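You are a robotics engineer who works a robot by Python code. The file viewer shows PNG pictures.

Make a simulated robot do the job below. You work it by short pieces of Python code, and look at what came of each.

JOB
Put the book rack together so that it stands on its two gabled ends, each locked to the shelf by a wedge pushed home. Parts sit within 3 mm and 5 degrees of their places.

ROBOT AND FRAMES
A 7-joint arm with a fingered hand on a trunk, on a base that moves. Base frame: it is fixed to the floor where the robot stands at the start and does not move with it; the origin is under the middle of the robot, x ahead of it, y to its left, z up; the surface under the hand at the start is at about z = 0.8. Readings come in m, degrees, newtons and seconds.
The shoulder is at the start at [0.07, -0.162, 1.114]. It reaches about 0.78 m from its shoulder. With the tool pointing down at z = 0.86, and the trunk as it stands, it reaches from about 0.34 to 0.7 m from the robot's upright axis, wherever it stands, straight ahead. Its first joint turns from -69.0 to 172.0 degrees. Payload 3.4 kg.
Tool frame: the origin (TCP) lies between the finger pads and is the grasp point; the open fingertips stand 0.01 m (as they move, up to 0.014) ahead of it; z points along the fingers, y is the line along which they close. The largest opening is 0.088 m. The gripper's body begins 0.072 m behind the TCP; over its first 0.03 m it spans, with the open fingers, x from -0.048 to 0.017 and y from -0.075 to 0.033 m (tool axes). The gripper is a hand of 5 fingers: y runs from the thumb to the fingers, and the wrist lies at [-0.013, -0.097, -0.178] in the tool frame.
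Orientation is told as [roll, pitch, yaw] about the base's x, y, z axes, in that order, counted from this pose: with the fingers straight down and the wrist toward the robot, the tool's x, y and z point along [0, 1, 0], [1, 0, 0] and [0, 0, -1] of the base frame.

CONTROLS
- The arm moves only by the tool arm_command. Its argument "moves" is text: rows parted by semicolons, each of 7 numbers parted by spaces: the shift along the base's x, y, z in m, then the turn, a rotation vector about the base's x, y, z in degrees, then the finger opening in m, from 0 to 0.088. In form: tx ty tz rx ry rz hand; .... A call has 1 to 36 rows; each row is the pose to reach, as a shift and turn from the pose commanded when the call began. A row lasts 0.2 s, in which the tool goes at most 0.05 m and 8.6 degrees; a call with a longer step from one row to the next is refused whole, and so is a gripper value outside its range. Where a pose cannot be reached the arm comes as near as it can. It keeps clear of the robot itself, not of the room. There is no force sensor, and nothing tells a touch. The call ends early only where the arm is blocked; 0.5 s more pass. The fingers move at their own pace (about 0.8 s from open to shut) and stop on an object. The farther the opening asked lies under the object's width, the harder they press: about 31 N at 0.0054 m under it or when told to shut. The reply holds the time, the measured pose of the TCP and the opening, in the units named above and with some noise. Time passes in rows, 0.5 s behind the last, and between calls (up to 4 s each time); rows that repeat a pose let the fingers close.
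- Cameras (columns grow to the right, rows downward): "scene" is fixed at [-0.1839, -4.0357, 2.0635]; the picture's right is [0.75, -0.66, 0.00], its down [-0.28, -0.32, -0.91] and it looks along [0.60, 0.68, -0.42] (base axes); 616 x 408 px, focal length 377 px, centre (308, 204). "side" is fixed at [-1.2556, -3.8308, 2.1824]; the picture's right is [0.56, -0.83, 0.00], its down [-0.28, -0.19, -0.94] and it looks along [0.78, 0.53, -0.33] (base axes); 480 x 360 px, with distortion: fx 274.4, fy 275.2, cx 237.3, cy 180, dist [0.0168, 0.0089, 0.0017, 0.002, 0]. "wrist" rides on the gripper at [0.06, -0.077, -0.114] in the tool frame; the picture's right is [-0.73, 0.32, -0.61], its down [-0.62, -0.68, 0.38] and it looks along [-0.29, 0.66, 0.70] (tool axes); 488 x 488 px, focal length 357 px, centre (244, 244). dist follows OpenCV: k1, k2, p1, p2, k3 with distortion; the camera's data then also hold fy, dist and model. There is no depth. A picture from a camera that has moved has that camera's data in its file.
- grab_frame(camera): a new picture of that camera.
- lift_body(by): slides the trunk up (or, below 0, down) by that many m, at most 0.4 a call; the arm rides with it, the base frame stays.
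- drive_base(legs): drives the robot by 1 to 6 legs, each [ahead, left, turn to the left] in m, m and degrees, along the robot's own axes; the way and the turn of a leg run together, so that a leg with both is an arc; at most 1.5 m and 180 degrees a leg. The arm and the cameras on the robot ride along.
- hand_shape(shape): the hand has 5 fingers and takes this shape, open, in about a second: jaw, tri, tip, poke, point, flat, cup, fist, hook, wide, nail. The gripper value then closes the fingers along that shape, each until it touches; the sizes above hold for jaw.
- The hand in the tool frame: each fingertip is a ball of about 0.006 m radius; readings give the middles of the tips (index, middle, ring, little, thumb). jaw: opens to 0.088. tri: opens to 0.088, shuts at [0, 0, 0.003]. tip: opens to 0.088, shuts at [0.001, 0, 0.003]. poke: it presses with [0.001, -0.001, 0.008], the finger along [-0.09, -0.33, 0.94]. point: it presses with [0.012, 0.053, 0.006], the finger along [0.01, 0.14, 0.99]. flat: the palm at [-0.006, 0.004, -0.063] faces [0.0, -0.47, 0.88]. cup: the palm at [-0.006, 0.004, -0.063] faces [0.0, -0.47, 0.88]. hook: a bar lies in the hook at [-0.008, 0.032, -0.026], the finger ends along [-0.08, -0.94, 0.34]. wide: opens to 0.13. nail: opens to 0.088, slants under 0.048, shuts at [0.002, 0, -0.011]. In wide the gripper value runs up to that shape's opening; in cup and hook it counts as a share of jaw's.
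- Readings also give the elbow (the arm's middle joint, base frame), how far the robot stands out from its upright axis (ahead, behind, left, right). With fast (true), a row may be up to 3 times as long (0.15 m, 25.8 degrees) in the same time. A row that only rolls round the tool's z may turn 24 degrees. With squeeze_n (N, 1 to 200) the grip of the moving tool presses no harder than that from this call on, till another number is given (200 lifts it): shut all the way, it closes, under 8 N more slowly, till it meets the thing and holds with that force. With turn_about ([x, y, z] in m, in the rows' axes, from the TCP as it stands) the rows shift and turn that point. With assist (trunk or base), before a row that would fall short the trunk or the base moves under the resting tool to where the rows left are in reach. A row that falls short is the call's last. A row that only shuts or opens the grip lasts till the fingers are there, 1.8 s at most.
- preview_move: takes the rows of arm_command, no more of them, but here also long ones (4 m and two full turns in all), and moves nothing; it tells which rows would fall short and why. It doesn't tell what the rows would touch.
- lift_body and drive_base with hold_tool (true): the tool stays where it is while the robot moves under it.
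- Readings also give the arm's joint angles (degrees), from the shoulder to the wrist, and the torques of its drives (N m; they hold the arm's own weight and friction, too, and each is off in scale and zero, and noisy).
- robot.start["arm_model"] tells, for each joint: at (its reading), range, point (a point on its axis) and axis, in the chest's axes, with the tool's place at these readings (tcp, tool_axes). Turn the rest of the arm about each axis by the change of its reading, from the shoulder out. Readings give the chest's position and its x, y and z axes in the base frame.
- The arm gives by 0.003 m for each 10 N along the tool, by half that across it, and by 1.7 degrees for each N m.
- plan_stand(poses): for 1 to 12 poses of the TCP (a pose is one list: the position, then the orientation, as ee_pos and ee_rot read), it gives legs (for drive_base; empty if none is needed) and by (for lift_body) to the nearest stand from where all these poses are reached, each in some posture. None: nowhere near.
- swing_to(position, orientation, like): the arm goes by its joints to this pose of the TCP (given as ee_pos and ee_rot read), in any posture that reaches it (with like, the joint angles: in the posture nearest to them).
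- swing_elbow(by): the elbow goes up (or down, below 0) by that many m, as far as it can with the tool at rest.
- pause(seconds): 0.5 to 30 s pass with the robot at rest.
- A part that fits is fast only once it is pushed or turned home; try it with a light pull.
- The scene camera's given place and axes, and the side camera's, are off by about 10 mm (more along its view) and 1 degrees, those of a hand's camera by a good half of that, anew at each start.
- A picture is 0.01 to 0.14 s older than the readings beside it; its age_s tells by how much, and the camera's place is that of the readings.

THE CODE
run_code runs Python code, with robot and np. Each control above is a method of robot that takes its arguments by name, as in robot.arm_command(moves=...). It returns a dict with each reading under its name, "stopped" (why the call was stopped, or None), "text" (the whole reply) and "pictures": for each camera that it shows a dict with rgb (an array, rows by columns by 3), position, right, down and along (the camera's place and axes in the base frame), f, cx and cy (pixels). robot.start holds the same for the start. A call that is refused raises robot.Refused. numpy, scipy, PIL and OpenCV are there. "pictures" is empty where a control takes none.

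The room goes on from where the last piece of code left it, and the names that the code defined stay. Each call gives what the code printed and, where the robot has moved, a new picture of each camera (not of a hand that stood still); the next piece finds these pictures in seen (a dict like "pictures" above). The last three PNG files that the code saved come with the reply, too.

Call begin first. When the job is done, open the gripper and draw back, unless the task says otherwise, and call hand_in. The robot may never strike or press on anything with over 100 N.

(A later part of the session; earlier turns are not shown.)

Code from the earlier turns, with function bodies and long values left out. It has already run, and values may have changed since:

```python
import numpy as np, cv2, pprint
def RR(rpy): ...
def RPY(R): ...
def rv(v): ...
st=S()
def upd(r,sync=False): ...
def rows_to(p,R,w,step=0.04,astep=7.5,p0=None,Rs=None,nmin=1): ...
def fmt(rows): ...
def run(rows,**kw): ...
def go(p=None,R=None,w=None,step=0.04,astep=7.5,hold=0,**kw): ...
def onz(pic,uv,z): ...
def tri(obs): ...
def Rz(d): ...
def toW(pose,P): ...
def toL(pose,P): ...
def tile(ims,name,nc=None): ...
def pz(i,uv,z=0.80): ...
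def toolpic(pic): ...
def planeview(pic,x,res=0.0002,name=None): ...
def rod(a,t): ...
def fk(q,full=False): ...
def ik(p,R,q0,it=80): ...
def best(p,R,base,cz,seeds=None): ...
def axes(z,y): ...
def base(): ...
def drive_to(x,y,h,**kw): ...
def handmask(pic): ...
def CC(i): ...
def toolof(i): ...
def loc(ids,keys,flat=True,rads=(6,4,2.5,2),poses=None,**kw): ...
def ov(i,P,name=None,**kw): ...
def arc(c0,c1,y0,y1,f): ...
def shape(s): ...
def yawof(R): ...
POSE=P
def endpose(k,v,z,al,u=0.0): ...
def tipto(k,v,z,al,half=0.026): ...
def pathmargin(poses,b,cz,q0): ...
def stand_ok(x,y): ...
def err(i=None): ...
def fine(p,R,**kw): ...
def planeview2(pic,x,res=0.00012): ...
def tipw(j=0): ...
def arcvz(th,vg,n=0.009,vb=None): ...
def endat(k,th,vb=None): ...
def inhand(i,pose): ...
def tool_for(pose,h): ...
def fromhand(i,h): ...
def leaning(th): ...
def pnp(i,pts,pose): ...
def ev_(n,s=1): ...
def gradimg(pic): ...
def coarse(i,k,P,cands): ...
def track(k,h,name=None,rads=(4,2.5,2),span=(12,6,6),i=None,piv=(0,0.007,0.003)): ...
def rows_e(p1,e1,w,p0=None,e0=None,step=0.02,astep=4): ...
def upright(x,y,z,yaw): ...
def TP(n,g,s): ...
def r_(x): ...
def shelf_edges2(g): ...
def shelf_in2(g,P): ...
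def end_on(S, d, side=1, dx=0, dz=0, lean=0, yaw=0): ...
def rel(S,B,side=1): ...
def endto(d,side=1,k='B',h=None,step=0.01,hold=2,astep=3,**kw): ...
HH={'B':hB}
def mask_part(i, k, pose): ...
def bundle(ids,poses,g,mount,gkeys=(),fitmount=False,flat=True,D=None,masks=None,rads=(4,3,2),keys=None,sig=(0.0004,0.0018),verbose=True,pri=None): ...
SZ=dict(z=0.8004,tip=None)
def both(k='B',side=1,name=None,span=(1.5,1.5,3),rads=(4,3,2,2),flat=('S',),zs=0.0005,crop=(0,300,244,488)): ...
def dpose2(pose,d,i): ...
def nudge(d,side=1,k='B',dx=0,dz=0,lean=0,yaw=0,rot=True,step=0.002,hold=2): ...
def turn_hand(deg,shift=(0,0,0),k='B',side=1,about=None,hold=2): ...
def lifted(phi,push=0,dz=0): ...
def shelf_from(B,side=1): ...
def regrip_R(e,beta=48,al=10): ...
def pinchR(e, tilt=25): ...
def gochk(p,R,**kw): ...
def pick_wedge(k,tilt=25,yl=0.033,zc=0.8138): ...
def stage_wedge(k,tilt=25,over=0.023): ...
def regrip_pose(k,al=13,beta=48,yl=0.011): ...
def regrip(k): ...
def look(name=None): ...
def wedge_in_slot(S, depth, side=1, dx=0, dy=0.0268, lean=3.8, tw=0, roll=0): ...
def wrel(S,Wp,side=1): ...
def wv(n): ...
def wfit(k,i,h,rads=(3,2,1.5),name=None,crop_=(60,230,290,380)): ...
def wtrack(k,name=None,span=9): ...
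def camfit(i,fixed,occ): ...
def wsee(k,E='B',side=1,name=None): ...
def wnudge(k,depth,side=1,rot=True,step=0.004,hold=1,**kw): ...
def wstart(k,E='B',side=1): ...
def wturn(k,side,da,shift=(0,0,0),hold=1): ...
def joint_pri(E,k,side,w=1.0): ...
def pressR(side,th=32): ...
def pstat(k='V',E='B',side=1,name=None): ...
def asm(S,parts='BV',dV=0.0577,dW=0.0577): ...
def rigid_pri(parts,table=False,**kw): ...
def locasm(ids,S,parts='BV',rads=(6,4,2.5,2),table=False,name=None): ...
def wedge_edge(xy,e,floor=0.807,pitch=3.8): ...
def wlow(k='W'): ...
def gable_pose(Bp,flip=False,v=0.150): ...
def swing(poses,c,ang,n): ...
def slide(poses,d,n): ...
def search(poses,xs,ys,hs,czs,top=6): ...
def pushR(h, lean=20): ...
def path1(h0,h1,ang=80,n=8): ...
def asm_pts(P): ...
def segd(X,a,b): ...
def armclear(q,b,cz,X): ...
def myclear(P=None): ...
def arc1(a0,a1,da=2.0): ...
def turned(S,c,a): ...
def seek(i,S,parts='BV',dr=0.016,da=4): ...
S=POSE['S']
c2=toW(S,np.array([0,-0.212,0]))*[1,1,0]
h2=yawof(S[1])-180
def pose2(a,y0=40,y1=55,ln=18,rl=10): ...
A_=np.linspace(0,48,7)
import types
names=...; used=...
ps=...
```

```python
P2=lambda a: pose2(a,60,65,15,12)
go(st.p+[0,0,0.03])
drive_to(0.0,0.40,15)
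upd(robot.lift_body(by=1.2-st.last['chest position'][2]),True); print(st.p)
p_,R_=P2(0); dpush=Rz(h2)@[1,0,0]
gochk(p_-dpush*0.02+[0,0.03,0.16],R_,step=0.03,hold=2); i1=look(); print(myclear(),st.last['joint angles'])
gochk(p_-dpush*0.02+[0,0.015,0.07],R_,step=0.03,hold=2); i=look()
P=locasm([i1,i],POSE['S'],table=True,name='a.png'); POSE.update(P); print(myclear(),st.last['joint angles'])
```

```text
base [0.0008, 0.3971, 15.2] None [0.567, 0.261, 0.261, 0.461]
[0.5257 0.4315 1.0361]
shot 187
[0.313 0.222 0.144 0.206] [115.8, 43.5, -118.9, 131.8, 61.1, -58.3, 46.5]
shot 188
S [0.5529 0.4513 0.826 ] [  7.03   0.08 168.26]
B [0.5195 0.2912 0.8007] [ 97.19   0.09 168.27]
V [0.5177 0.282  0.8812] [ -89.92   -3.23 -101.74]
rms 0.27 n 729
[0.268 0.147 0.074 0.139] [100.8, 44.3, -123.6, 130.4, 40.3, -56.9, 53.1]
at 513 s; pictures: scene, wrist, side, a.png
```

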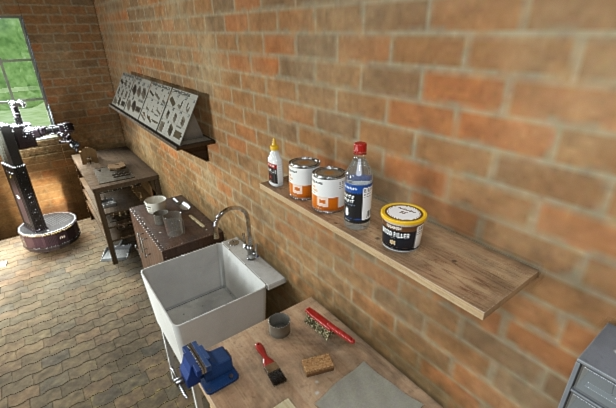

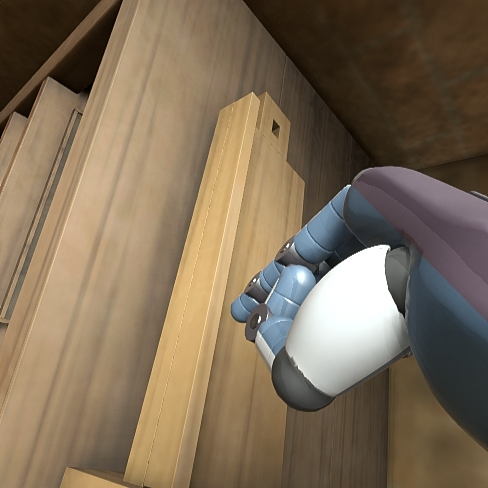

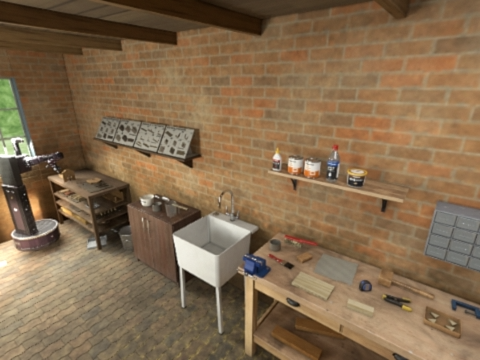

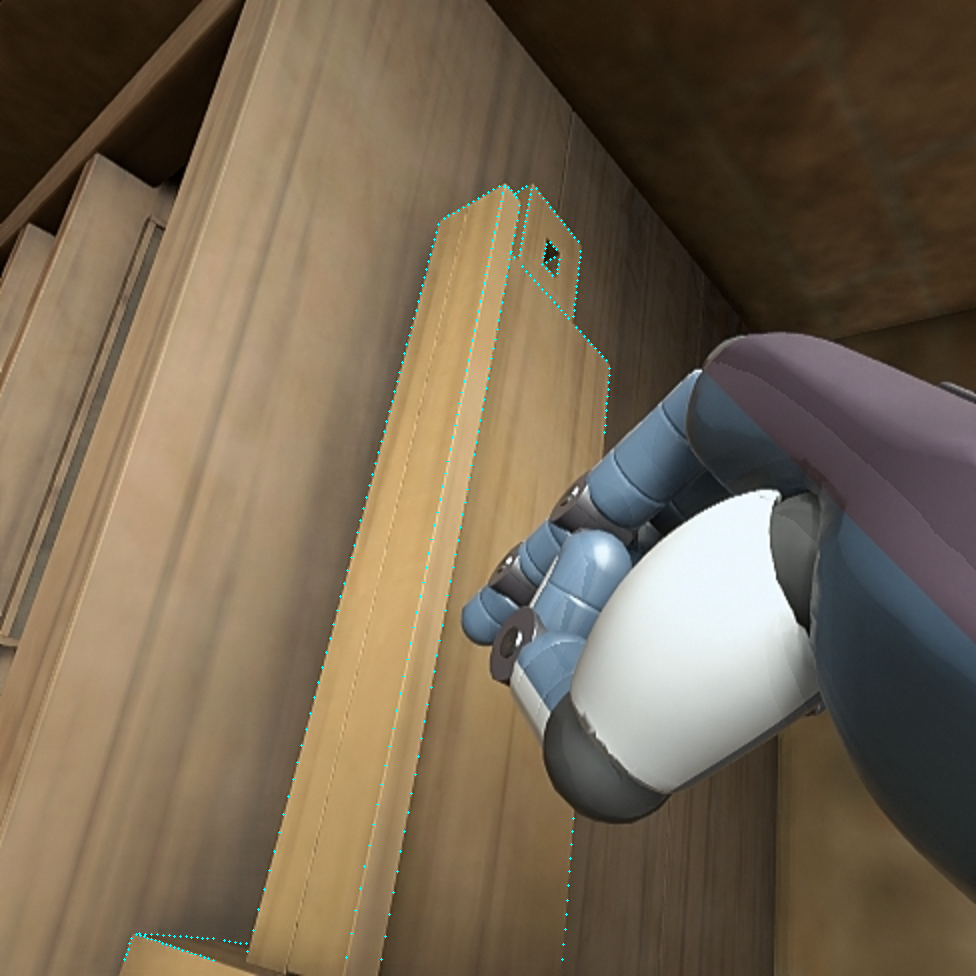

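```python
S=POSE['S']; c2=toW(S,np.array([0,-0.212,0]))*[1,1,0]; f2=toW(S,np.array([0.0715,0.075,0.027])); h2=yawof(S[1])-180
p_,R_=P2(0)
gochk(p_-dpush*0.016,R_,step=0.015,hold=1); print(myclear(),err()[0],st.last['joint torques'][:4])
def arc2(a0,a1,da=1.6): return [P2(a)+(st.w,) for a in np.linspace(a0,a1,int(np.ceil(abs(a1-a0)/da))+1)[1:]]
print(robot.preview_move(moves=fmt(arc2(0,48,4)))['text'][:200])
go(p_,R_,step=0.004)
for a0,a1 in ((0,8),(8,22)):
    r=run(arc2(a0,a1)+arc2(a1-0.1,a1)); i=look()
    P=locasm([i],seek(i,turned(POSE['S'],c2,a1-a0)),table=True,name='a.png'); POSE.update(P); cl=myclear(); print(cl,st.last['joint angles'],err()[0],st.last['joint torques'][:4])
    print('finger on shelf',toL(P['S'],toolof(i)[0]+toolof(i)[1]@np.array(st.last['fingertips'][0])),'T',toW(P['S'],np.array([0,-0.212,0])))
    if r['stopped'] or cl.min()<0.005: break
```

```text
[0.233 0.084 0.027 0.1  ] [0.0001 0.0002 0.    ] [11.2, -0.1, 4.79, 0.91]
every row is in reach
fingertips at the last pose, as now bent (base frame): [[0.704, 0.388, 0.859], [0.698, 0.381, 0.903], [0.706, 0.373, 0.912], [0.712, 0.369, 0.92], [0.688, 0.387, 0.894]]
shot 189
S [0.5795 0.4468 0.8257] [  7.22   0.03 174.59]
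B [0.564  0.2839 0.8011] [ 97.22   0.03 174.59]
V [0.5631 0.2748 0.8815] [-89.97  -3.42 -95.42]
rms 0.34 n 242
[0.262 0.074 0.018 0.086] [89.6, 48.6, -124.3, 114.5, 30.9, -41.5, 45.9] [-0.0029  0.0009 -0.0014] [12.45, 1.06, 5.51, -0.87]
finger on shelf [0.0713 0.0781 0.0247] T [0.5993 0.6561 0.7991]
shot 190
S [0.6381 0.4479 0.8266] [   7.05    0.03 -172.5 ]
B [0.6594 0.2858 0.8014] [  97.07    0.03 -172.51]
V [0.6606 0.2765 0.8819] [-89.97  -3.25 -82.5 ]
rms 0.32 n 272
[0.298 0.083 0.022 0.103] [91.3, 47.8, -125.7, 99.1, 40.1, -25.2, 33.3] [0.0006 0.001  0.0002] [13.34, 0.77, 5.61, -1.78]
finger on shelf [0.0727 0.0748 0.0264] T [0.6106 0.6565 0.8006]
at 520 s; pictures: scene, wrist, side, a.png
```

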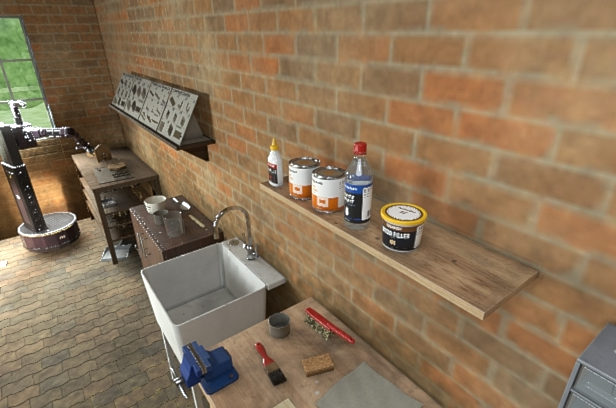

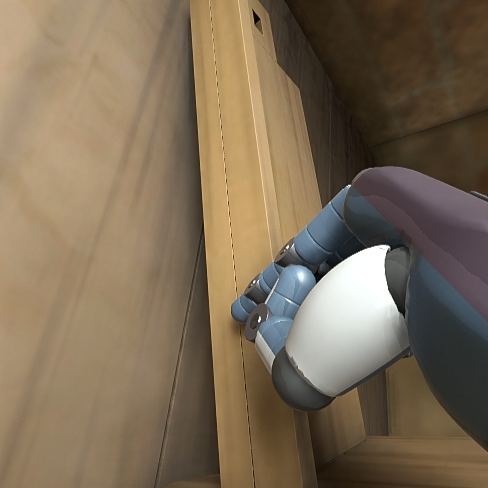

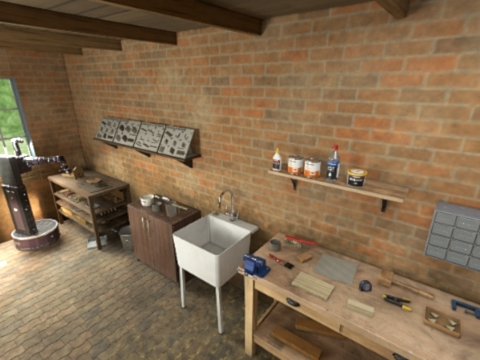

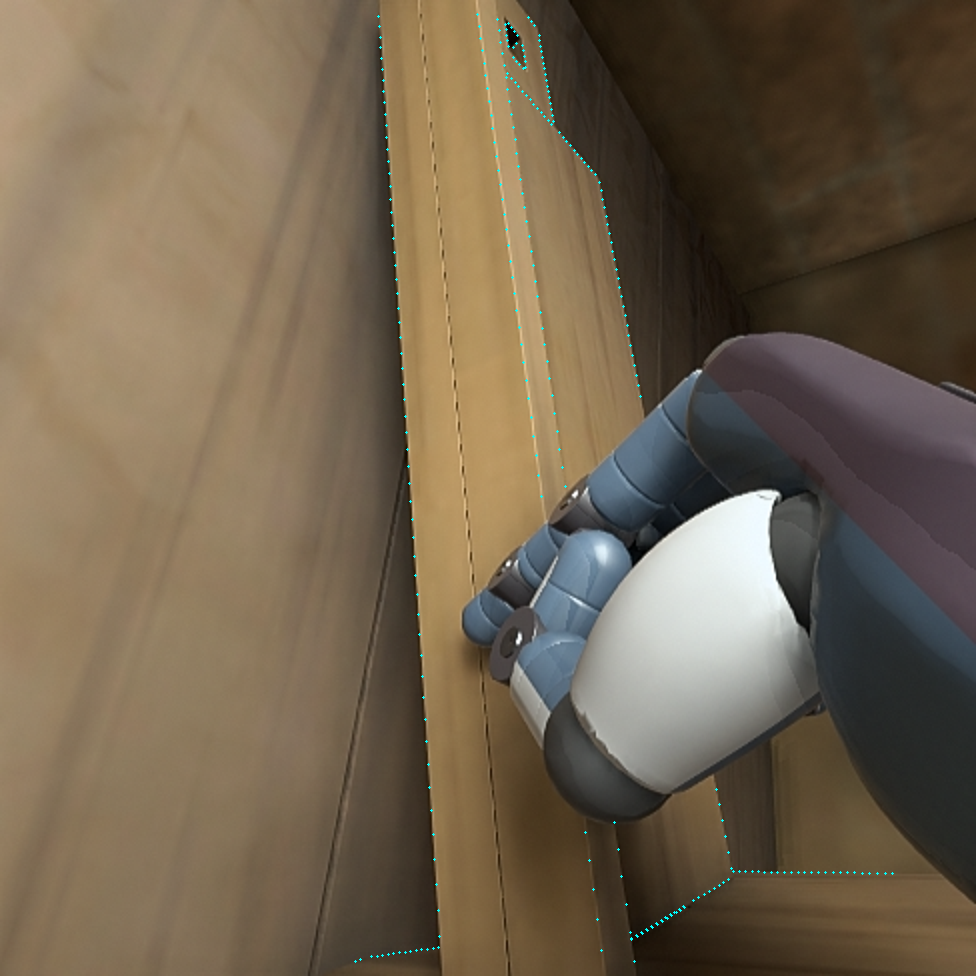

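```python
a0,a1=22,33
r=run(arc2(a0,a1)+arc2(a1-0.1,a1)); i1=look()
P=locasm([i1],seek(i1,turned(POSE['S'],c2,a1-a0-1)),table=True); POSE.update(P); print(myclear())
S=POSE['S']
go(st.p+S[1][:,0]*0.012,step=0.006); go(st.p+[0,0,0.06]-S[1][:,1]*[1,1,0]*0.04,step=0.025)
def tenonR(S,ln=0):
    y=-S[1][:,0]*[1,1,0]; y/=np.linalg.norm(y); return RR([ln,0,np.degrees(np.arctan2(y[1],y[0]))])
def tenon_pose(S,yl=-0.192):
    R=tenonR(S); c=toW(S,np.array([0,yl,0.011])); return c-R@[-0.001,0,0.003],R
p3,R3=tenon_pose(S); print(p3,RPY(R3))
Bc=toW(asm(S)['B'],np.array([0,0,0.009])); print('B feet',Bc,'heading',yawof(S[1])-90+360)
```

```text
shot 191
S [0.6794 0.4588 0.8263] [   7.17    0.04 -162.39]
B [0.7289 0.3027 0.8016] [  97.08    0.07 -162.46]
V [0.7316 0.2941 0.8819] [-89.96  -3.37 -72.39]
rms 0.35 n 239
[0.327 0.089 0.023 0.112]
[0.621  0.6426 0.8162] [ 0.      0.     17.6133]
B feet [0.7262 0.3114 0.8004] heading 107.61328030137051
at 524 s; pictures: scene, wrist, side
```

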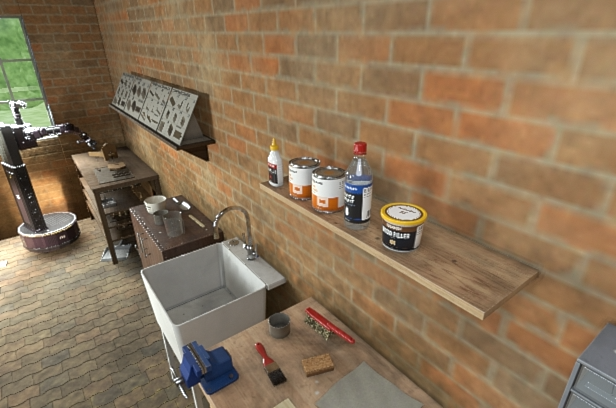

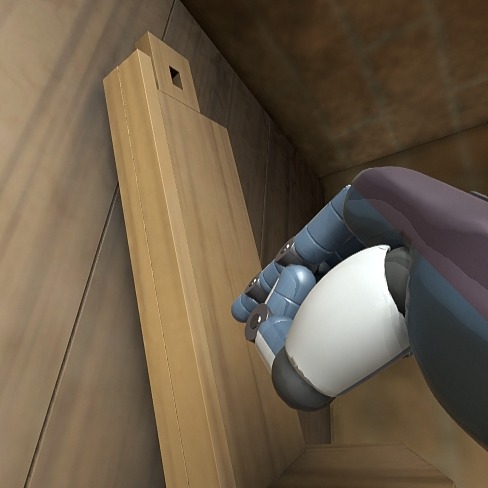

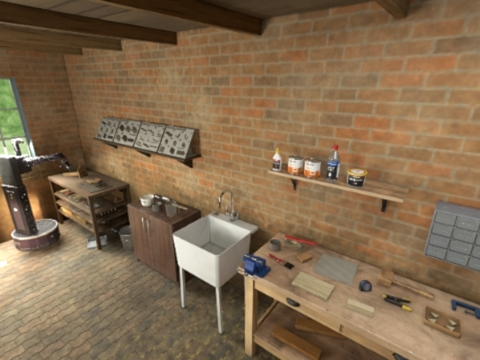

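```python
c3=Bc*[1,1,0]; hd=yawof(S[1])-90+360; ang3=176.57-hd
ps=slide(swing([(p3+[0,0,0.008],R3)],c3,ang3,8),Rz(176.57)@[0.06,0,0],2); ps.append((ps[-1][0]+[0,0,-0.026],ps[-1][1])); print(ps[-1][0],RPY(ps[-1][1]))
for bb in [(0.0,0.40,15),(-0.06,0.40,15),(-0.06,0.45,15),(-0.06,0.45,30),(-0.03,0.45,30),(-0.08,0.45,0),(0.0,0.2,45),(0.03,0.15,60),(0.05,0.1,75)]:
    for cz in (1.13,1.22):
        q,e,m=ik(Rz(bb[2]).T@(ps[0][0]-[bb[0],bb[1],cz]),Rz(bb[2]).T@ps[0][1],[91,10,-111,70,74,-45,50])
        m,qs=pathmargin(ps,bb,cz,q)
        print(bb,cz,round(m),qs[0],qs[-1])
```

```text
[0.3194 0.3357 0.7982] [ 0.    0.   86.57]
(0.0, 0.4, 15) 1.13 4 [ 73.  -5. -83.  39.  44. -56.  52.] [ 32.  75. -67. 136.  65. -41. -14.]
(0.0, 0.4, 15) 1.22 -16 [ 65. -21. -93.   2.  59. -35.  38.] [ 65. -21. -93.   2.  59. -35.  38.]
(-0.06, 0.4, 15) 1.13 -40 [ 75. -18. -96.   2.  73. -42.  28.] [ 75. -18. -96.   2.  73. -42.  28.]
(-0.06, 0.4, 15) 1.22 -82 [  65.  -16. -112.    2.   84.  -33.   33.] [  65.  -16. -112.    2.   84.  -33.   33.]
(-0.06, 0.45, 15) 1.13 -4 [ 75. -12. -74.   8.  54. -43.  25.] [ 75. -12. -74.   8.  54. -43.  25.]
(-0.06, 0.45, 15) 1.22 -47 [  66.  -13. -105.    2.   82.  -32.   26.] [  66.  -13. -105.    2.   82.  -32.   26.]
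(-0.06, 0.45, 30) 1.13 15 [ 72.  25. -81.  54.  48. -56.  52.] [ 34. 100. -79. 127. 108. -18. -56.]
(-0.06, 0.45, 30) 1.22 26 [ 62.  15. -69.  33.  39. -44.  43.] [ -0.  86. -55. 113. 109. -12. -66.]
(-0.03, 0.45, 30) 1.13 9 [ 74.  29. -87.  66.  46. -59.  62.] [ 25. 102. -77. 132.  98. -12. -48.]
(-0.03, 0.45, 30) 1.22 21 [ 60.  21. -73.  51.  34. -51.  55.] [  3.  88. -64. 118.  92.  -6. -50.]
(-0.08, 0.45, 0) 1.13 -106 [  73.  -23. -102.    2.   80.  -40.   22.] [  73.  -23. -102.    2.   80.  -40.   22.]
(-0.08, 0.45, 0) 1.22 -135 [  62.  -23. -115.    2.   87.  -32.   25.] [  62.  -23. -115.    2.   87.  -32.   25.]
(0.0, 0.2, 45) 1.13 -41 [  76.   -3. -100.    6.   68.  -48.   51.] [  76.   -3. -100.    6.   68.  -48.   51.]
(0.0, 0.2, 45) 1.22 -79 [  67.   -3. -114.    3.   78.  -39.   57.] [  67.   -3. -114.    3.   78.  -39.   57.]
(0.03, 0.15, 60) 1.13 -16 [ 77.  17. -91.  26.  54. -56.  67.] [ 77.  17. -91.  26.  54. -56.  67.]
(0.03, 0.15, 60) 1.22 -52 [  70.   15. -114.   21.   69.  -44.   75.] [  70.   15. -114.   21.   69.  -44.   75.]
(0.05, 0.1, 75) 1.13 -11 [ 75.  27. -84.  20.  52. -57.  64.] [ 75.  27. -84.  20.  52. -57.  64.]
(0.05, 0.1, 75) 1.22 -46 [  66.   18. -105.    2.   77.  -42.   62.] [  66.   18. -105.    2.   77.  -42.   62.]
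at 524 s; pictures: none, as the robot has not moved
```

```python
gochk(np.array([0.59,0.37,1.0]),[0,-5,20],step=0.03)
shape('tri'); go(w=0.075,hold=1)
drive_to(-0.045,0.44,32); print(st.p,RPY(st.R),st.last['chest position'])
gochk(p3+[-0.03,-0.03,0.12],R3,step=0.03,hold=2); i1=look()
gochk(p3+[0,0,0.05],R3,step=0.02,hold=2); i=look()
P=locasm([i1,i],POSE['S'],table=True,name='a.png'); POSE.update(P); print(myclear(),st.last['text'])
```

```text
base [-0.0452, 0.4465, 32.0] None [0.622, 0.261, 0.261, 0.464]
[0.5297 0.5857 0.9988] [ 0.  -5.  36.8] [-0.0419, 0.4417, 1.1938]
shot 192
shot 193
S [0.6791 0.4574 0.8274] [   7.28    0.02 -162.61]
B [0.728  0.3013 0.8029] [  97.28    0.03 -162.61]
V [0.7306 0.2926 0.8834] [-89.98  -3.48 -72.61]
rms 0.37 n 550
[0.276 0.148 0.069 0.14 ] time: 534.3
ee_pos: [0.6197, 0.6412, 0.8652]
ee_rot: [0.0, 0.1, 17.5]
width: 0.0779
shape: tri
fingertips: [[0.0071, 0.0376, 0.0054], [-0.0068, 0.0429, 0.0032], [-0.0212, -0.0061, -0.046], [-0.0313, -0.0069, -0.0523], [0.0008, -0.0439, 0.0022]]
joint angles: [82.6, 26.8, -110.5, 60.1, 58.2, -46.0, 69.7]
joint torques: [16.56, 0.86, 4.23, -0.88, -0.39, 0.15, 0.03]
elbow: [0.4024, 0.3958, 1.1488]
joints allow a turn about the tool's z of: [50.0, -20.0]
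trunk travel left (down, up): [-0.679, 0.261]
robot x, y, heading: [-0.0453, 0.4465, 32.0]
stands out: [0.729, 0.261, 0.261, 0.352]
chest position: [-0.0422, 0.4416, 1.1939]
chest axes: [[0.8487, 0.5289, -0.0013], [-0.5289, 0.8487, 0.0015], [0.0019, -0.0005, 1.0]]
at 534 s; pictures: scene, wrist, side, a.png
```

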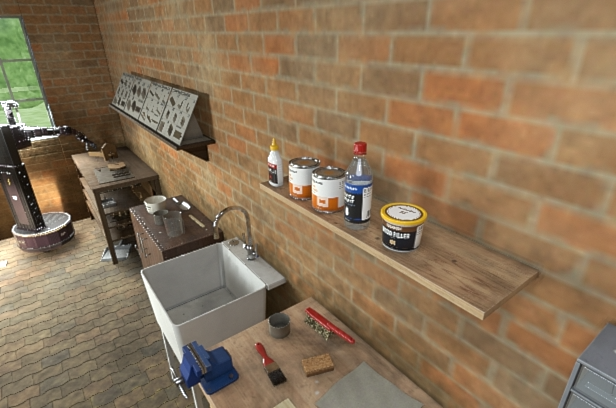

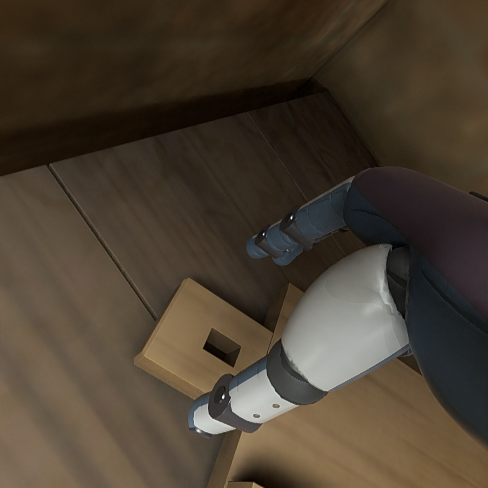

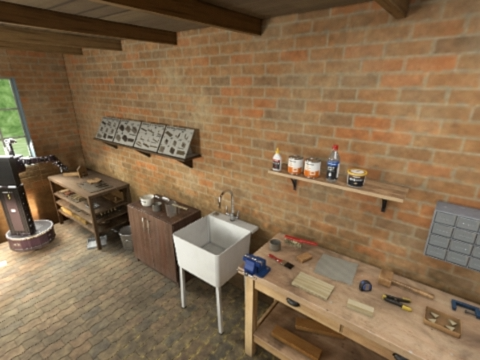

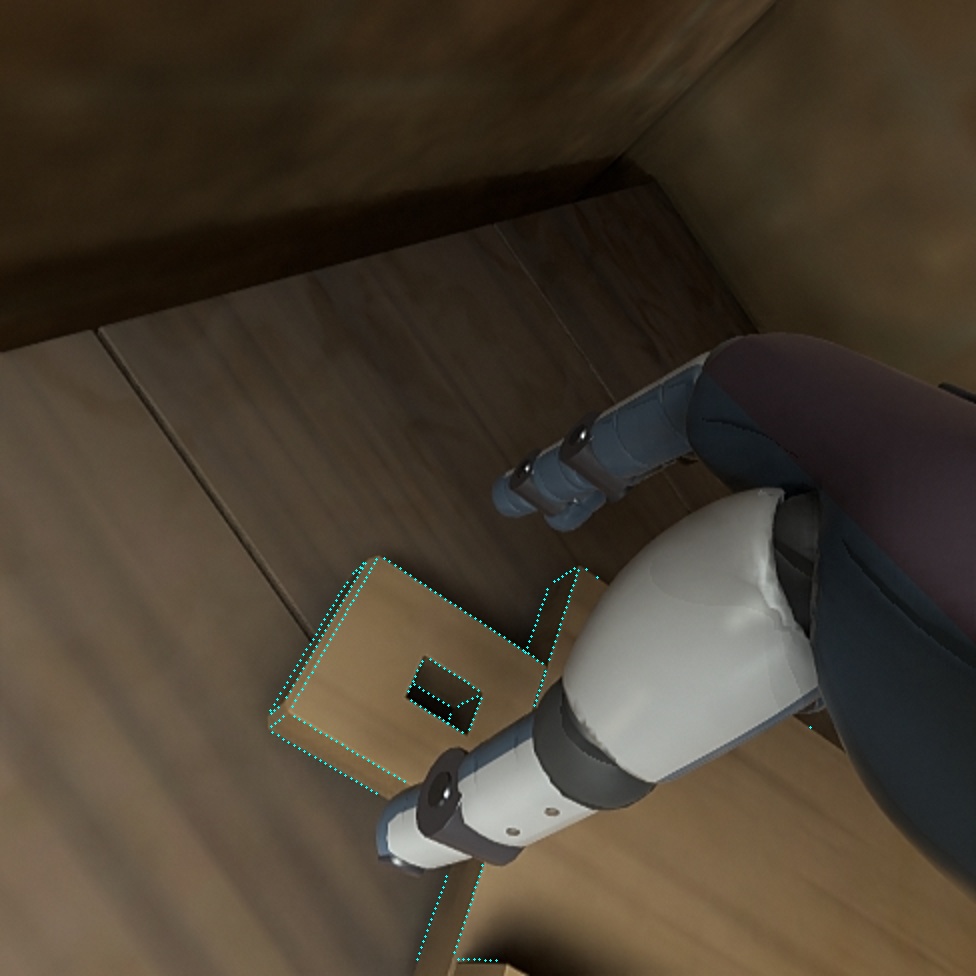

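```python
S=POSE['S']; p3,R3=tenon_pose(S); p3[2]=0.8158; p3=p3+R3[:,1]*0.001
fine(p3+[0,0,0.012],R3,step=0.015,hold=1); fine(p3,R3,step=0.005,hold=1); print(err()[0],st.last['joint torques'][:4])
go(w=0.058,hold=1); go(w=0.0,hold=3,squeeze_n=20); print(st.last['width'],st.last['fingertips'])
i=look(); P=locasm([i],S,table=True); POSE.update(P); HH['S']=inhand(i,P['S'])
go(st.p+[0,0,0.009],step=0.003,hold=1)
c3=toW(P['B'],np.array([0,0,0.009]))*[1,1,0]
def swingrows(c,ang,da=1.6,w=None):
    n=int(np.ceil(abs(ang)/da)); return [(c+Rz(ang*j/n)@(st.p-c),Rz(ang*j/n)@st.R,st.w) for j in range(1,n+1)]
rows=swingrows(c3,20); run(rows+rows[-1:])
i=look(); Sg=turned(POSE['S'],c3,20); Sg=(Sg[0]+[0,0,0.004],Sg[1]@rv([-1.3,0,0]))
P=locasm([i],Sg,name='a.png'); POSE.update(P); print(myclear(),st.last['joint angles'],err()[0],toL(P['S'],toolof(i)[0]))
```

```text
[-0.0004  0.0003  0.0008] [15.83, 1.11, 3.89, -1.03]
0.0399 [[0.0083, 0.0271, 0.0032], [-0.0073, 0.0267, 0.0038], [-0.0207, -0.0061, -0.0516], [-0.0303, -0.0074, -0.0567], [-0.0005, -0.029, 0.0022]]
shot 194
S [0.6805 0.4583 0.8276] [   7.43   -0.   -162.4 ]
B [0.73   0.3022 0.8036] [  97.43   -0.   -162.4 ]
V [0.7327 0.2938 0.884 ] [-90.    -3.63 -72.4 ]
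rms 0.41 n 193
shot 195
S [0.6307 0.4321 0.8307] [   5.67    0.27 -142.78]
B [0.7293 0.3025 0.8017] [  95.67    0.27 -142.78]
V [0.7359 0.2932 0.8818] [-89.73  -1.87 -52.79]
rms 0.42 n 194
[0.266 0.1   0.03  0.103] [80.2, 44.2, -115.5, 94.5, 35.2, -41.5, 79.3] [-0.0013 -0.      0.0004] [-0.0007 -0.1925  0.0127]
at 544 s; pictures: scene, wrist, side, a.png
```

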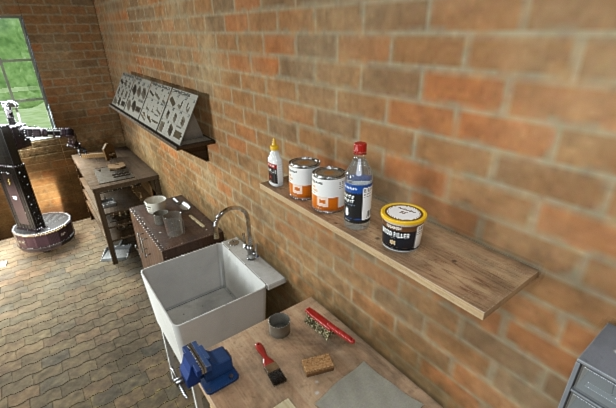

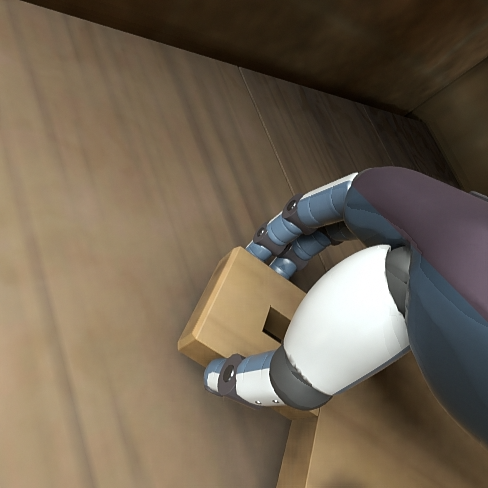

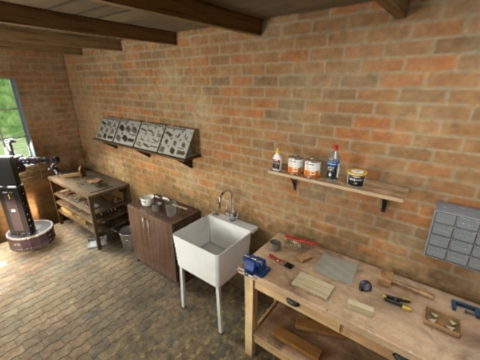

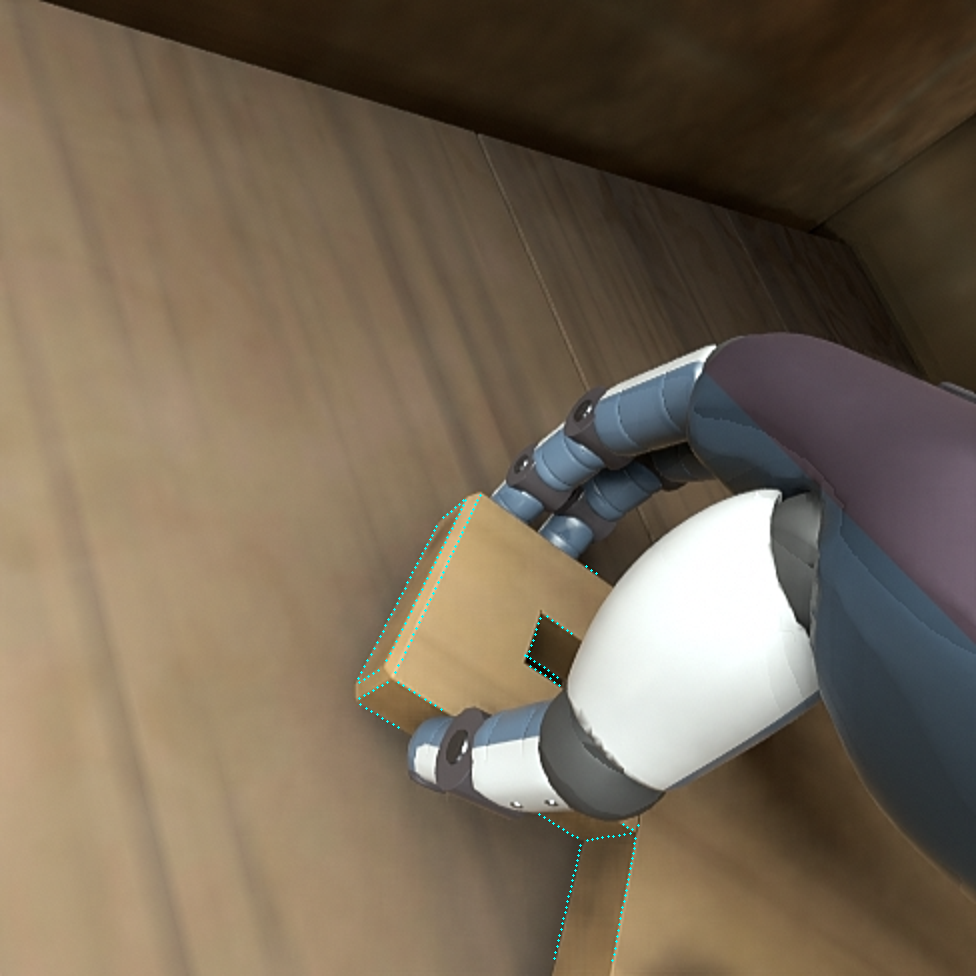

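```python
for n in range(2):
    hd=(yawof(POSE['S'][1])-90)%360; ang=(176.57-hd)/(2-n)
    rows=swingrows(c3,ang); t=robot.preview_move(moves=fmt(rows))['text']
    if not t.startswith('every'): print(t[:300]); break
    r=run(rows+rows[-1:]); i=look()
    P=locasm([i],turned(POSE['S'],c3,ang),name='a.png'); POSE.update(P); print(myclear(),st.last['joint angles'],err()[0],toL(P['S'],toolof(i)[0]))
    if r['stopped']: break
print(toW(POSE['S'],np.array([0,-0.15,0])))
```

```text
shot 196
S [0.5876 0.3793 0.8331] [   5.8     0.13 -118.55]
B [0.7307 0.3015 0.8045] [  95.8     0.13 -118.55]
V [0.7404 0.296  0.8846] [-89.87  -2.   -28.55]
rms 0.43 n 200
[0.307 0.098 0.032 0.1  ] [82.2, 68.8, -124.8, 118.0, 25.6, -26.9, 58.7] [-0.0016 -0.0008  0.0018] [-0.0007 -0.1926  0.0131]
shot 197
S [0.5703 0.3125 0.8335] [  6.45  -0.09 -93.79]
B [0.7332 0.3017 0.8067] [ 96.45  -0.09 -93.79]
V [0.7434 0.3011 0.887 ] [-90.09  -2.65  -3.79]
rms 0.39 n 204
[0.33  0.097 0.032 0.098] [97.4, 94.2, -142.1, 113.0, 114.7, -22.8, -67.1] [-0.0024 -0.0015  0.0008] [-0.0004 -0.1926  0.0137]
[0.4216 0.3223 0.8166]
at 551 s; pictures: scene, wrist, side, a.png
```

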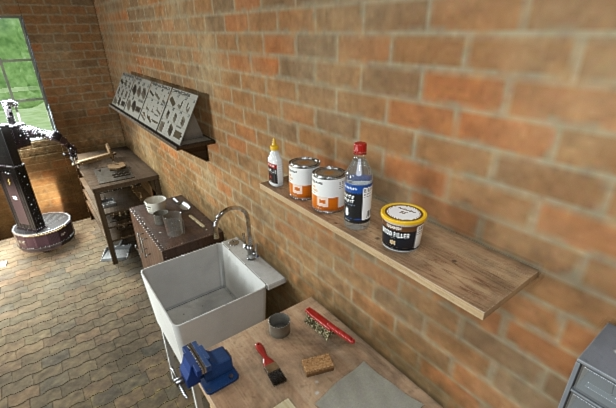

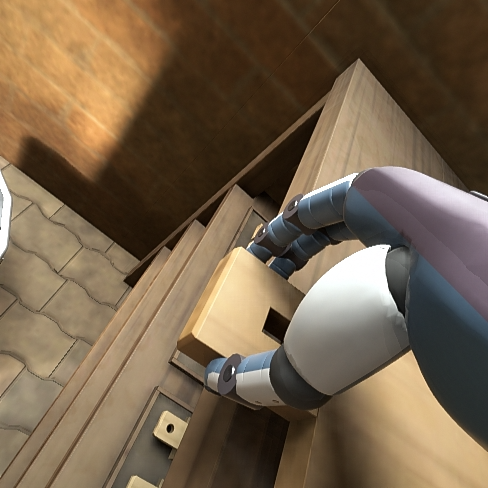

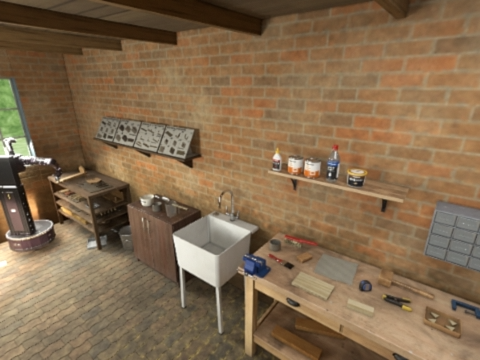

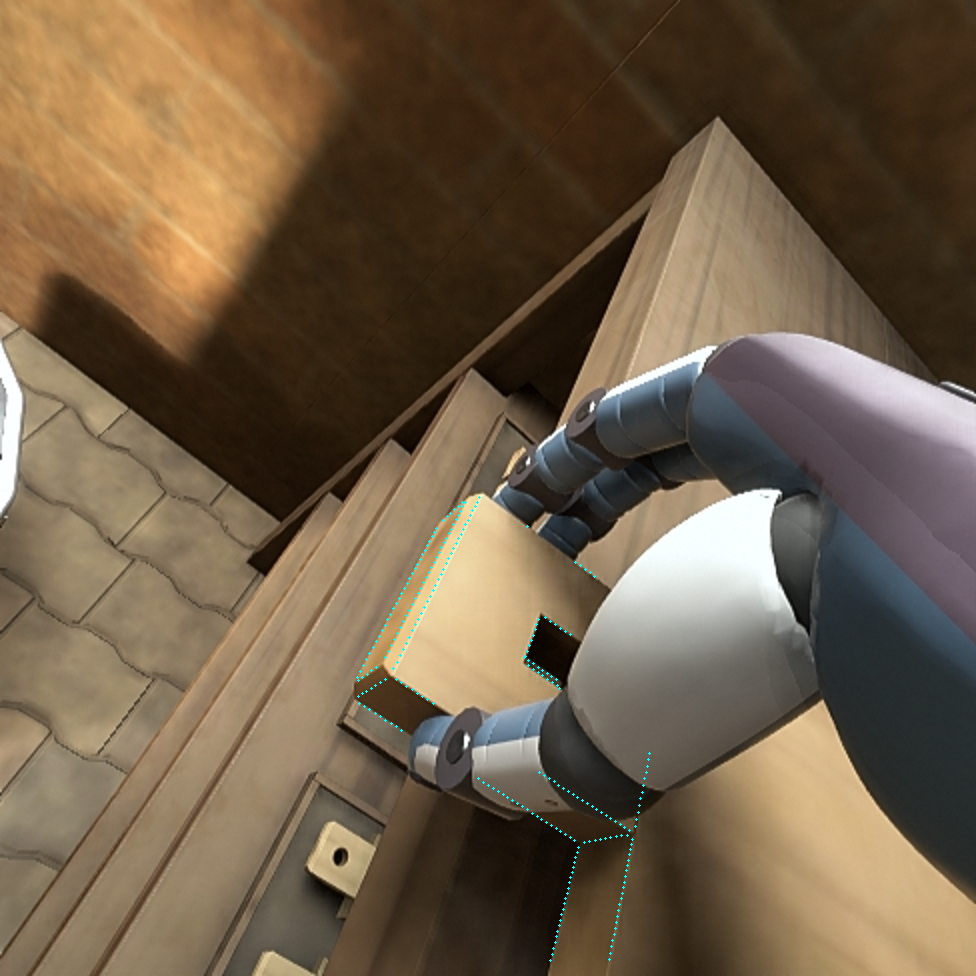

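```python
dax=Rz(176.4)@[1,0,0]
gochk(st.p+dax*0.052,st.R,step=0.006,hold=1)
S=POSE['S']; i=look(); P=locasm([i],(S[0]+dax*0.052,S[1])); POSE.update(P); S=P['S']
sh=toW(S,np.array([0,-0.15,0])); print('shoulder',sh,st.last['joint angles'])
cB=toW(asm(S)['B'],np.array([0,0,0.009])); side_=Rz(176.4+90)@[1,0,0]
def rest_pose(S,x_edge=None):
    # tilt about End B's feet at which the underside meets the table's edge
    cB=toW(asm(S)['B'],np.array([0,0,0.009])); D=cB[0]-(0.384+0.06*(cB[1]+0.016)); return np.degrees(np.arcsin(0.045/D))
print('rest tilt',rest_pose(S))
t0_=5.9; piv_=np.r_[cB[:2],0.801]
for dt in (1.5,1.2,0.8):
    Qr=rv(side_*dt); go(piv_+Qr@(st.p-piv_),Qr@st.R,step=0.003,astep=0.6,hold=1)
    i=look(); S=POSE['S']; P=locasm([i],(piv_+Qr@(S[0]-piv_),Qr@S[1]),name='a.png'); POSE.update(P)
    print('tip z',toW(P['S'],np.array([0,-0.192,0]))[2],'edge z',toW(P['S'],np.array([0,-0.116,0])),err()[0],st.last['joint torques'][:4],toL(P['S'],toolof(i)[0]))
```

```text
shot 198
S [0.5204 0.3193 0.8252] [  3.79   0.65 -92.29]
B [0.6821 0.3132 0.7908] [ 93.79   0.65 -92.29]
V [0.696  0.3118 0.8706] [-89.35   0.01  -2.29]
rms 0.53 n 186
shoulder [0.3709 0.3254 0.8153] [82.9, 97.0, -134.3, 122.2, 97.4, -15.8, -53.2]
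rest tilt 9.616467675564166
shot 199
S [0.5203 0.3173 0.8296] [  7.69  -0.26 -92.92]
B [0.6839 0.3089 0.8064] [ 97.69  -0.26 -92.92]
V [0.6924 0.3088 0.8869] [-90.26  -3.89  -2.91]
rms 0.40 n 242
tip z 0.8039515037219189 edge z [0.4055 0.3231 0.8141] [-0.0008 -0.0027  0.0013] [2.13, 1.67, 3.13, 2.78] [-0.0007 -0.1932  0.0133]
shot 200
S [0.5203 0.318  0.8244] [  8.96  -0.31 -92.83]
B [0.6844 0.3098 0.8048] [ 98.96  -0.31 -92.83]
V [0.6911 0.3099 0.8855] [-90.31  -5.16  -2.81]
rms 0.43 n 242
tip z 0.7945464943517382 edge z [0.4059 0.3236 0.8064] [ 0.0001 -0.002   0.0001] [2.18, 1.88, 3.23, 2.46] [-0.0006 -0.1932  0.0134]
shot 201
S [0.5193 0.319  0.8239] [  9.49  -0.34 -92.93]
B [0.6836 0.3105 0.8058] [ 99.49  -0.34 -92.93]
V [0.6895 0.3107 0.8865] [-90.34  -5.69  -2.9 ]
rms 0.43 n 229
tip z 0.792283401592892 edge z [0.4051 0.3248 0.8048] [-0.001  -0.0009  0.0017] [2.05, 1.97, 2.52, 2.34] [-0.0008 -0.1932  0.0131]
at 557 s; pictures: scene, wrist, side, a.png
```

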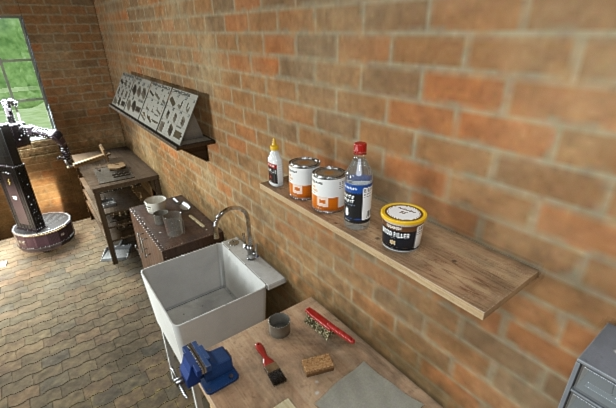

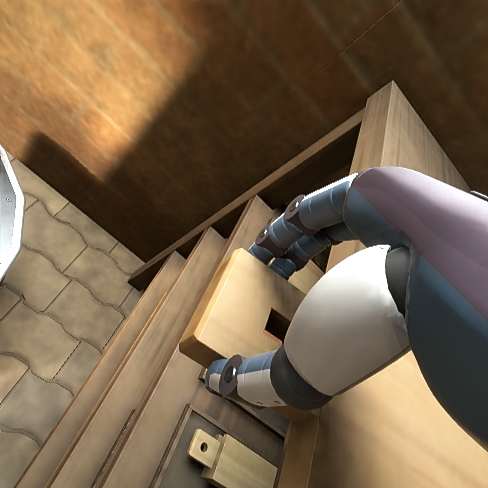

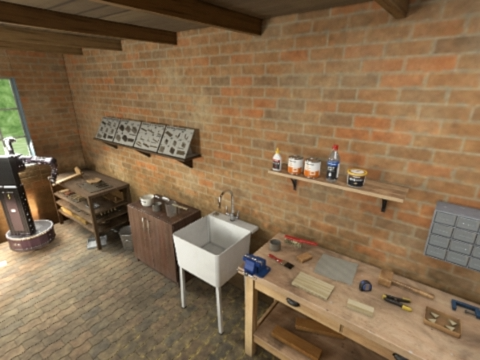

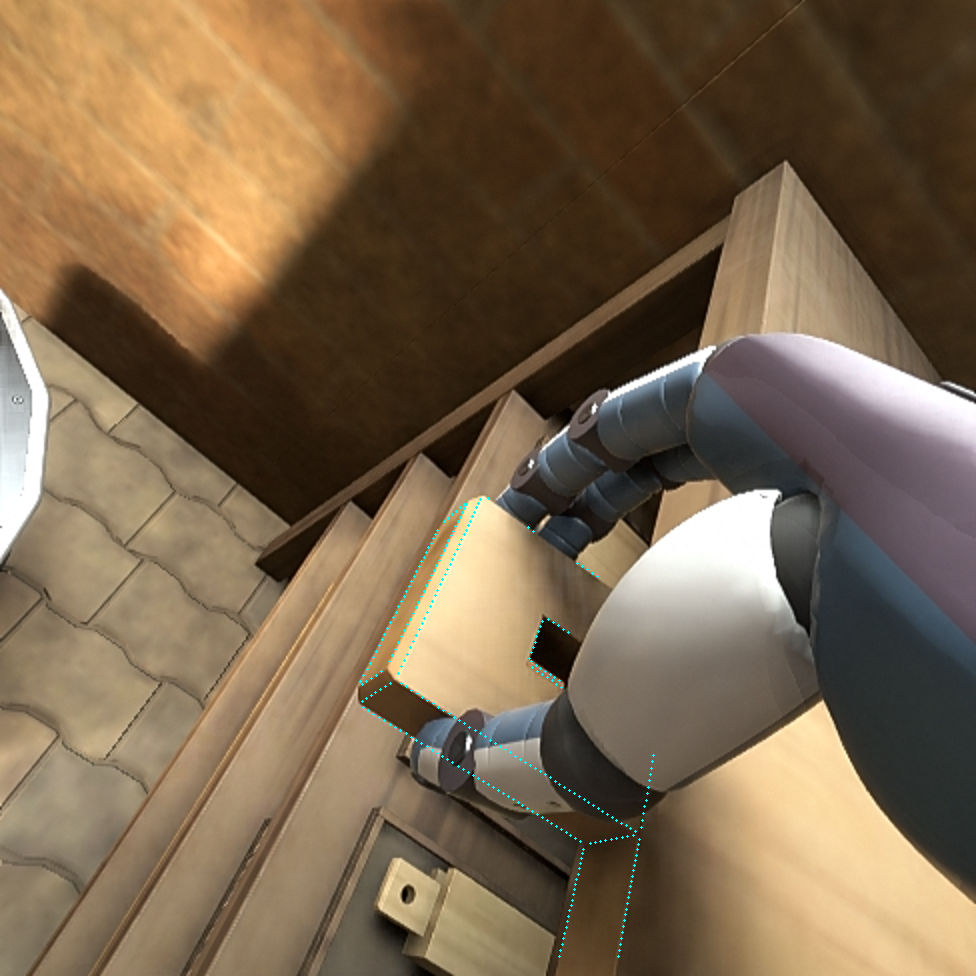

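```python
for n in range(3):
    go(st.p+[0,0,-0.002],step=0.002,hold=1)
    i=look(); P=locasm([i],POSE['S']); POSE.update(P)
    print('tip z',toW(P['S'],np.array([0,-0.192,0]))[2],err()[0],st.last['joint torques'][:4],toL(P['S'],toolof(i)[0]))
    if err()[0][2]>0.003: break
go(w=0.05,hold=2); go(w=0.075,hold=2)
i1=look(); go(st.p+[0,0,0.05],step=0.015,hold=1); i2=look()
gochk(st.p+[0.02,-0.05,0.06],[0,0,55],step=0.03,hold=2); i=look()
P=locasm([i1,i2,i],POSE['S'],table=True,name='a.png'); POSE.update(P); print(toW(P['S'],np.array([0,-0.15,0])))
```

```text
shot 202
S [0.5193 0.3185 0.8216] [  9.9   -0.34 -92.9 ]
B [0.6836 0.3101 0.8047] [ 99.9   -0.34 -92.9 ]
V [0.689  0.3103 0.8855] [-90.35  -6.1   -2.86]
rms 0.46 n 240
tip z 0.7886282102077518 [-0.001  -0.0019  0.0006] [2.19, 2.02, 3.31, 2.0] [-0.0007 -0.1932  0.0133]
shot 203
S [0.5188 0.318  0.821 ] [ 10.15  -0.37 -93.04]
B [0.6832 0.3091 0.8048] [100.15  -0.37 -93.04]
V [0.6882 0.3094 0.8856] [-90.37  -6.35  -3.  ]
rms 0.45 n 239
tip z 0.7871812789311389 [-0.0013 -0.0018  0.001 ] [2.17, 1.91, 2.86, 1.19] [-0.0008 -0.1931  0.013 ]
shot 204
S [0.5195 0.3172 0.8226] [ 10.03  -0.36 -93.  ]
B [0.6838 0.3084 0.806 ] [100.03  -0.36 -93.  ]
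V [0.6891 0.3087 0.8868] [-90.36  -6.23  -2.96]
rms 0.43 n 239
tip z 0.7892185818156621 [-0.0006 -0.0018  0.0036] [1.22, 2.25, 1.64, 1.38] [-0.001  -0.1933  0.0124]
shot 205
shot 206
shot 207
S [0.5191 0.3183 0.8223] [  9.88  -0.03 -92.94]
B [0.6835 0.3099 0.8053] [ 99.88  -0.03 -92.94]
V [0.6889 0.3096 0.886 ] [-90.03  -6.08  -2.93]
rms 0.42 n 814
[0.3716 0.3259 0.7965]
at 565 s; pictures: scene, wrist, side, a.png
```

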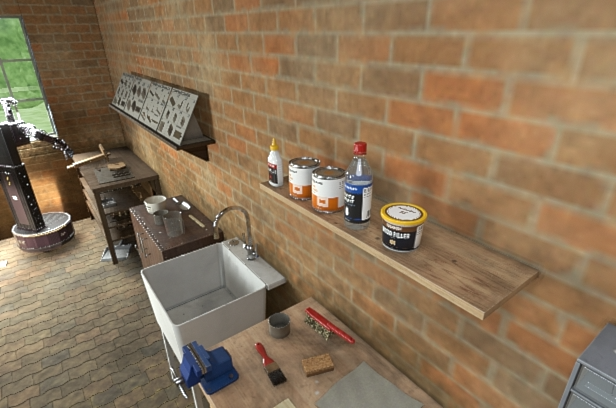

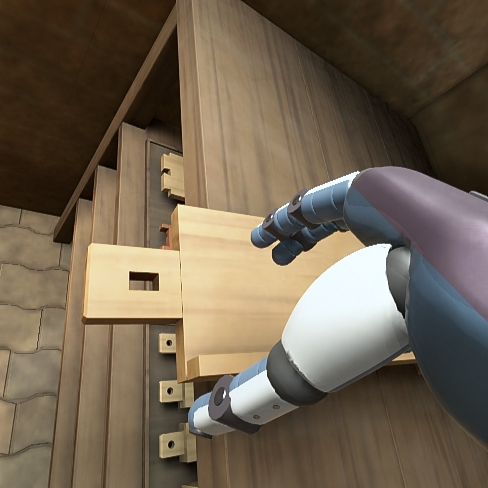

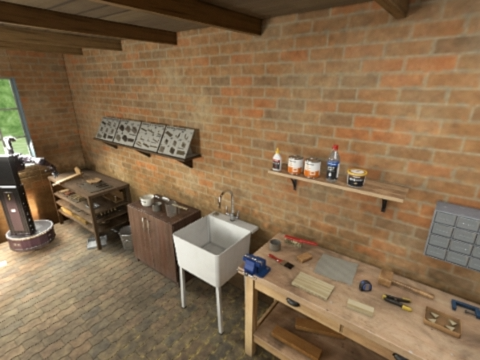

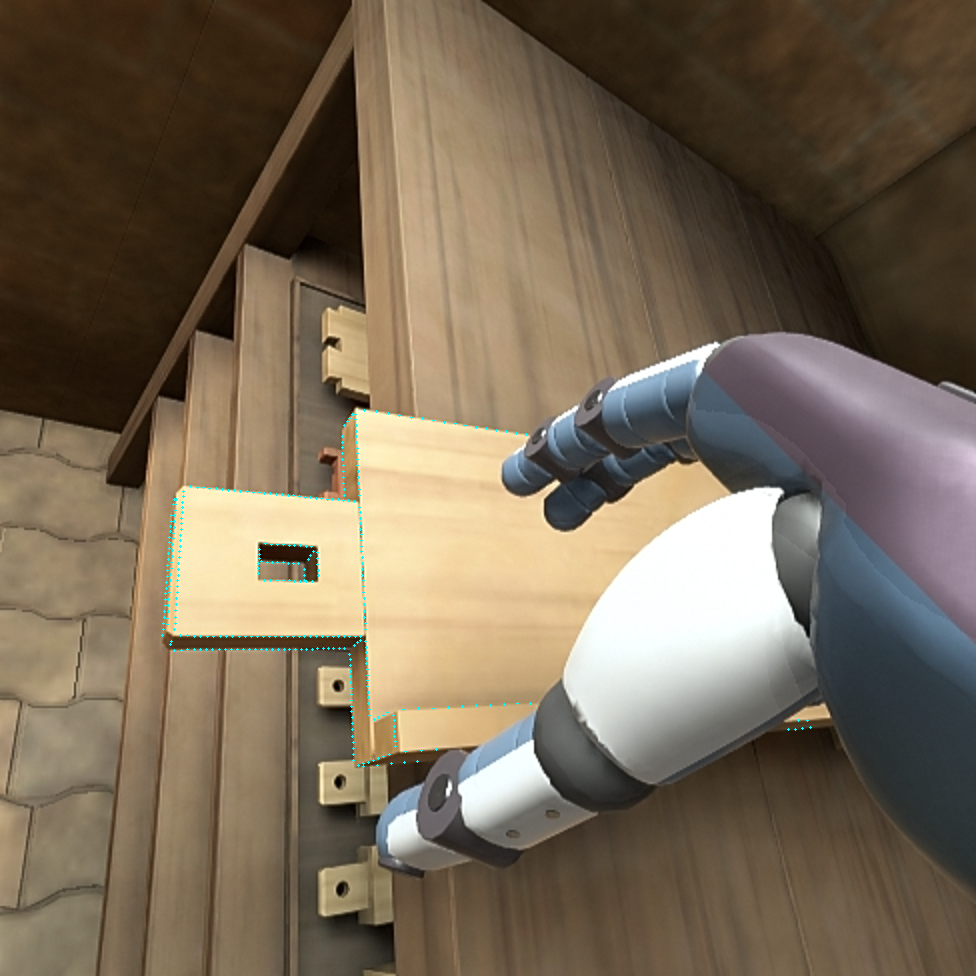

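```python
SZ['R']=POSE['S'][1].copy(); S_rest=POSE['S']
gochk(st.p+[0.03,0.03,0.10],st.R,step=0.03)
gochk(np.array([0.47,0.42,1.06]),[0,0,15],step=0.035)
shape('tip'); go(w=0.04,hold=1)
print(stand_ok(0.012,-0.175))
drive_to(-0.03,-0.175,32); drive_to(0.012,-0.175,30)
upd(robot.lift_body(by=1.233-st.last['chest position'][2]),True); print(st.p,RPY(st.R),st.last['joint angles'])
c=CC(166); print([toL(POSE['A'],onz(c,u,0.823)).round(3) for u in [[264,197],[271,197],[275,245],[283,245]]])
p_,R_=tipto('A',0.195,0.90,28,0.0266); print(p_,RPY(R_))
print(robot.preview_move(moves=fmt(rows_to(p_+[0,0,0.03],R_,st.w,step=0.06,astep=10)))['text'][:300])
```

```text
True
base [-0.0377, -0.1922, 31.3] None [0.465, 0.261, 0.261, 0.532]
base [0.0146, -0.1757, 29.8] None [0.468, 0.261, 0.261, 0.531]
[ 0.524  -0.2176  1.0741] [ 0.1  0.  13.2] [88.7, 81.2, -83.9, 134.1, 58.3, -80.8, 71.5]
[array([-0.073,  0.272, -0.009]), array([-0.074,  0.28 , -0.009]), array([-0.022,  0.269, -0.009]), array([-0.023,  0.277, -0.009])]
[ 0.6649 -0.1807  0.9251] [  0.      62.     -96.8753]
every row is in reach
fingertips at the last pose, as now bent (base frame): [[0.663, -0.189, 0.931], [0.652, -0.213, 0.976], [0.639, -0.215, 0.981], [0.629, -0.219, 0.984], [0.666, -0.166, 0.977]]
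at 576 s; pictures: scene, wrist, side
```

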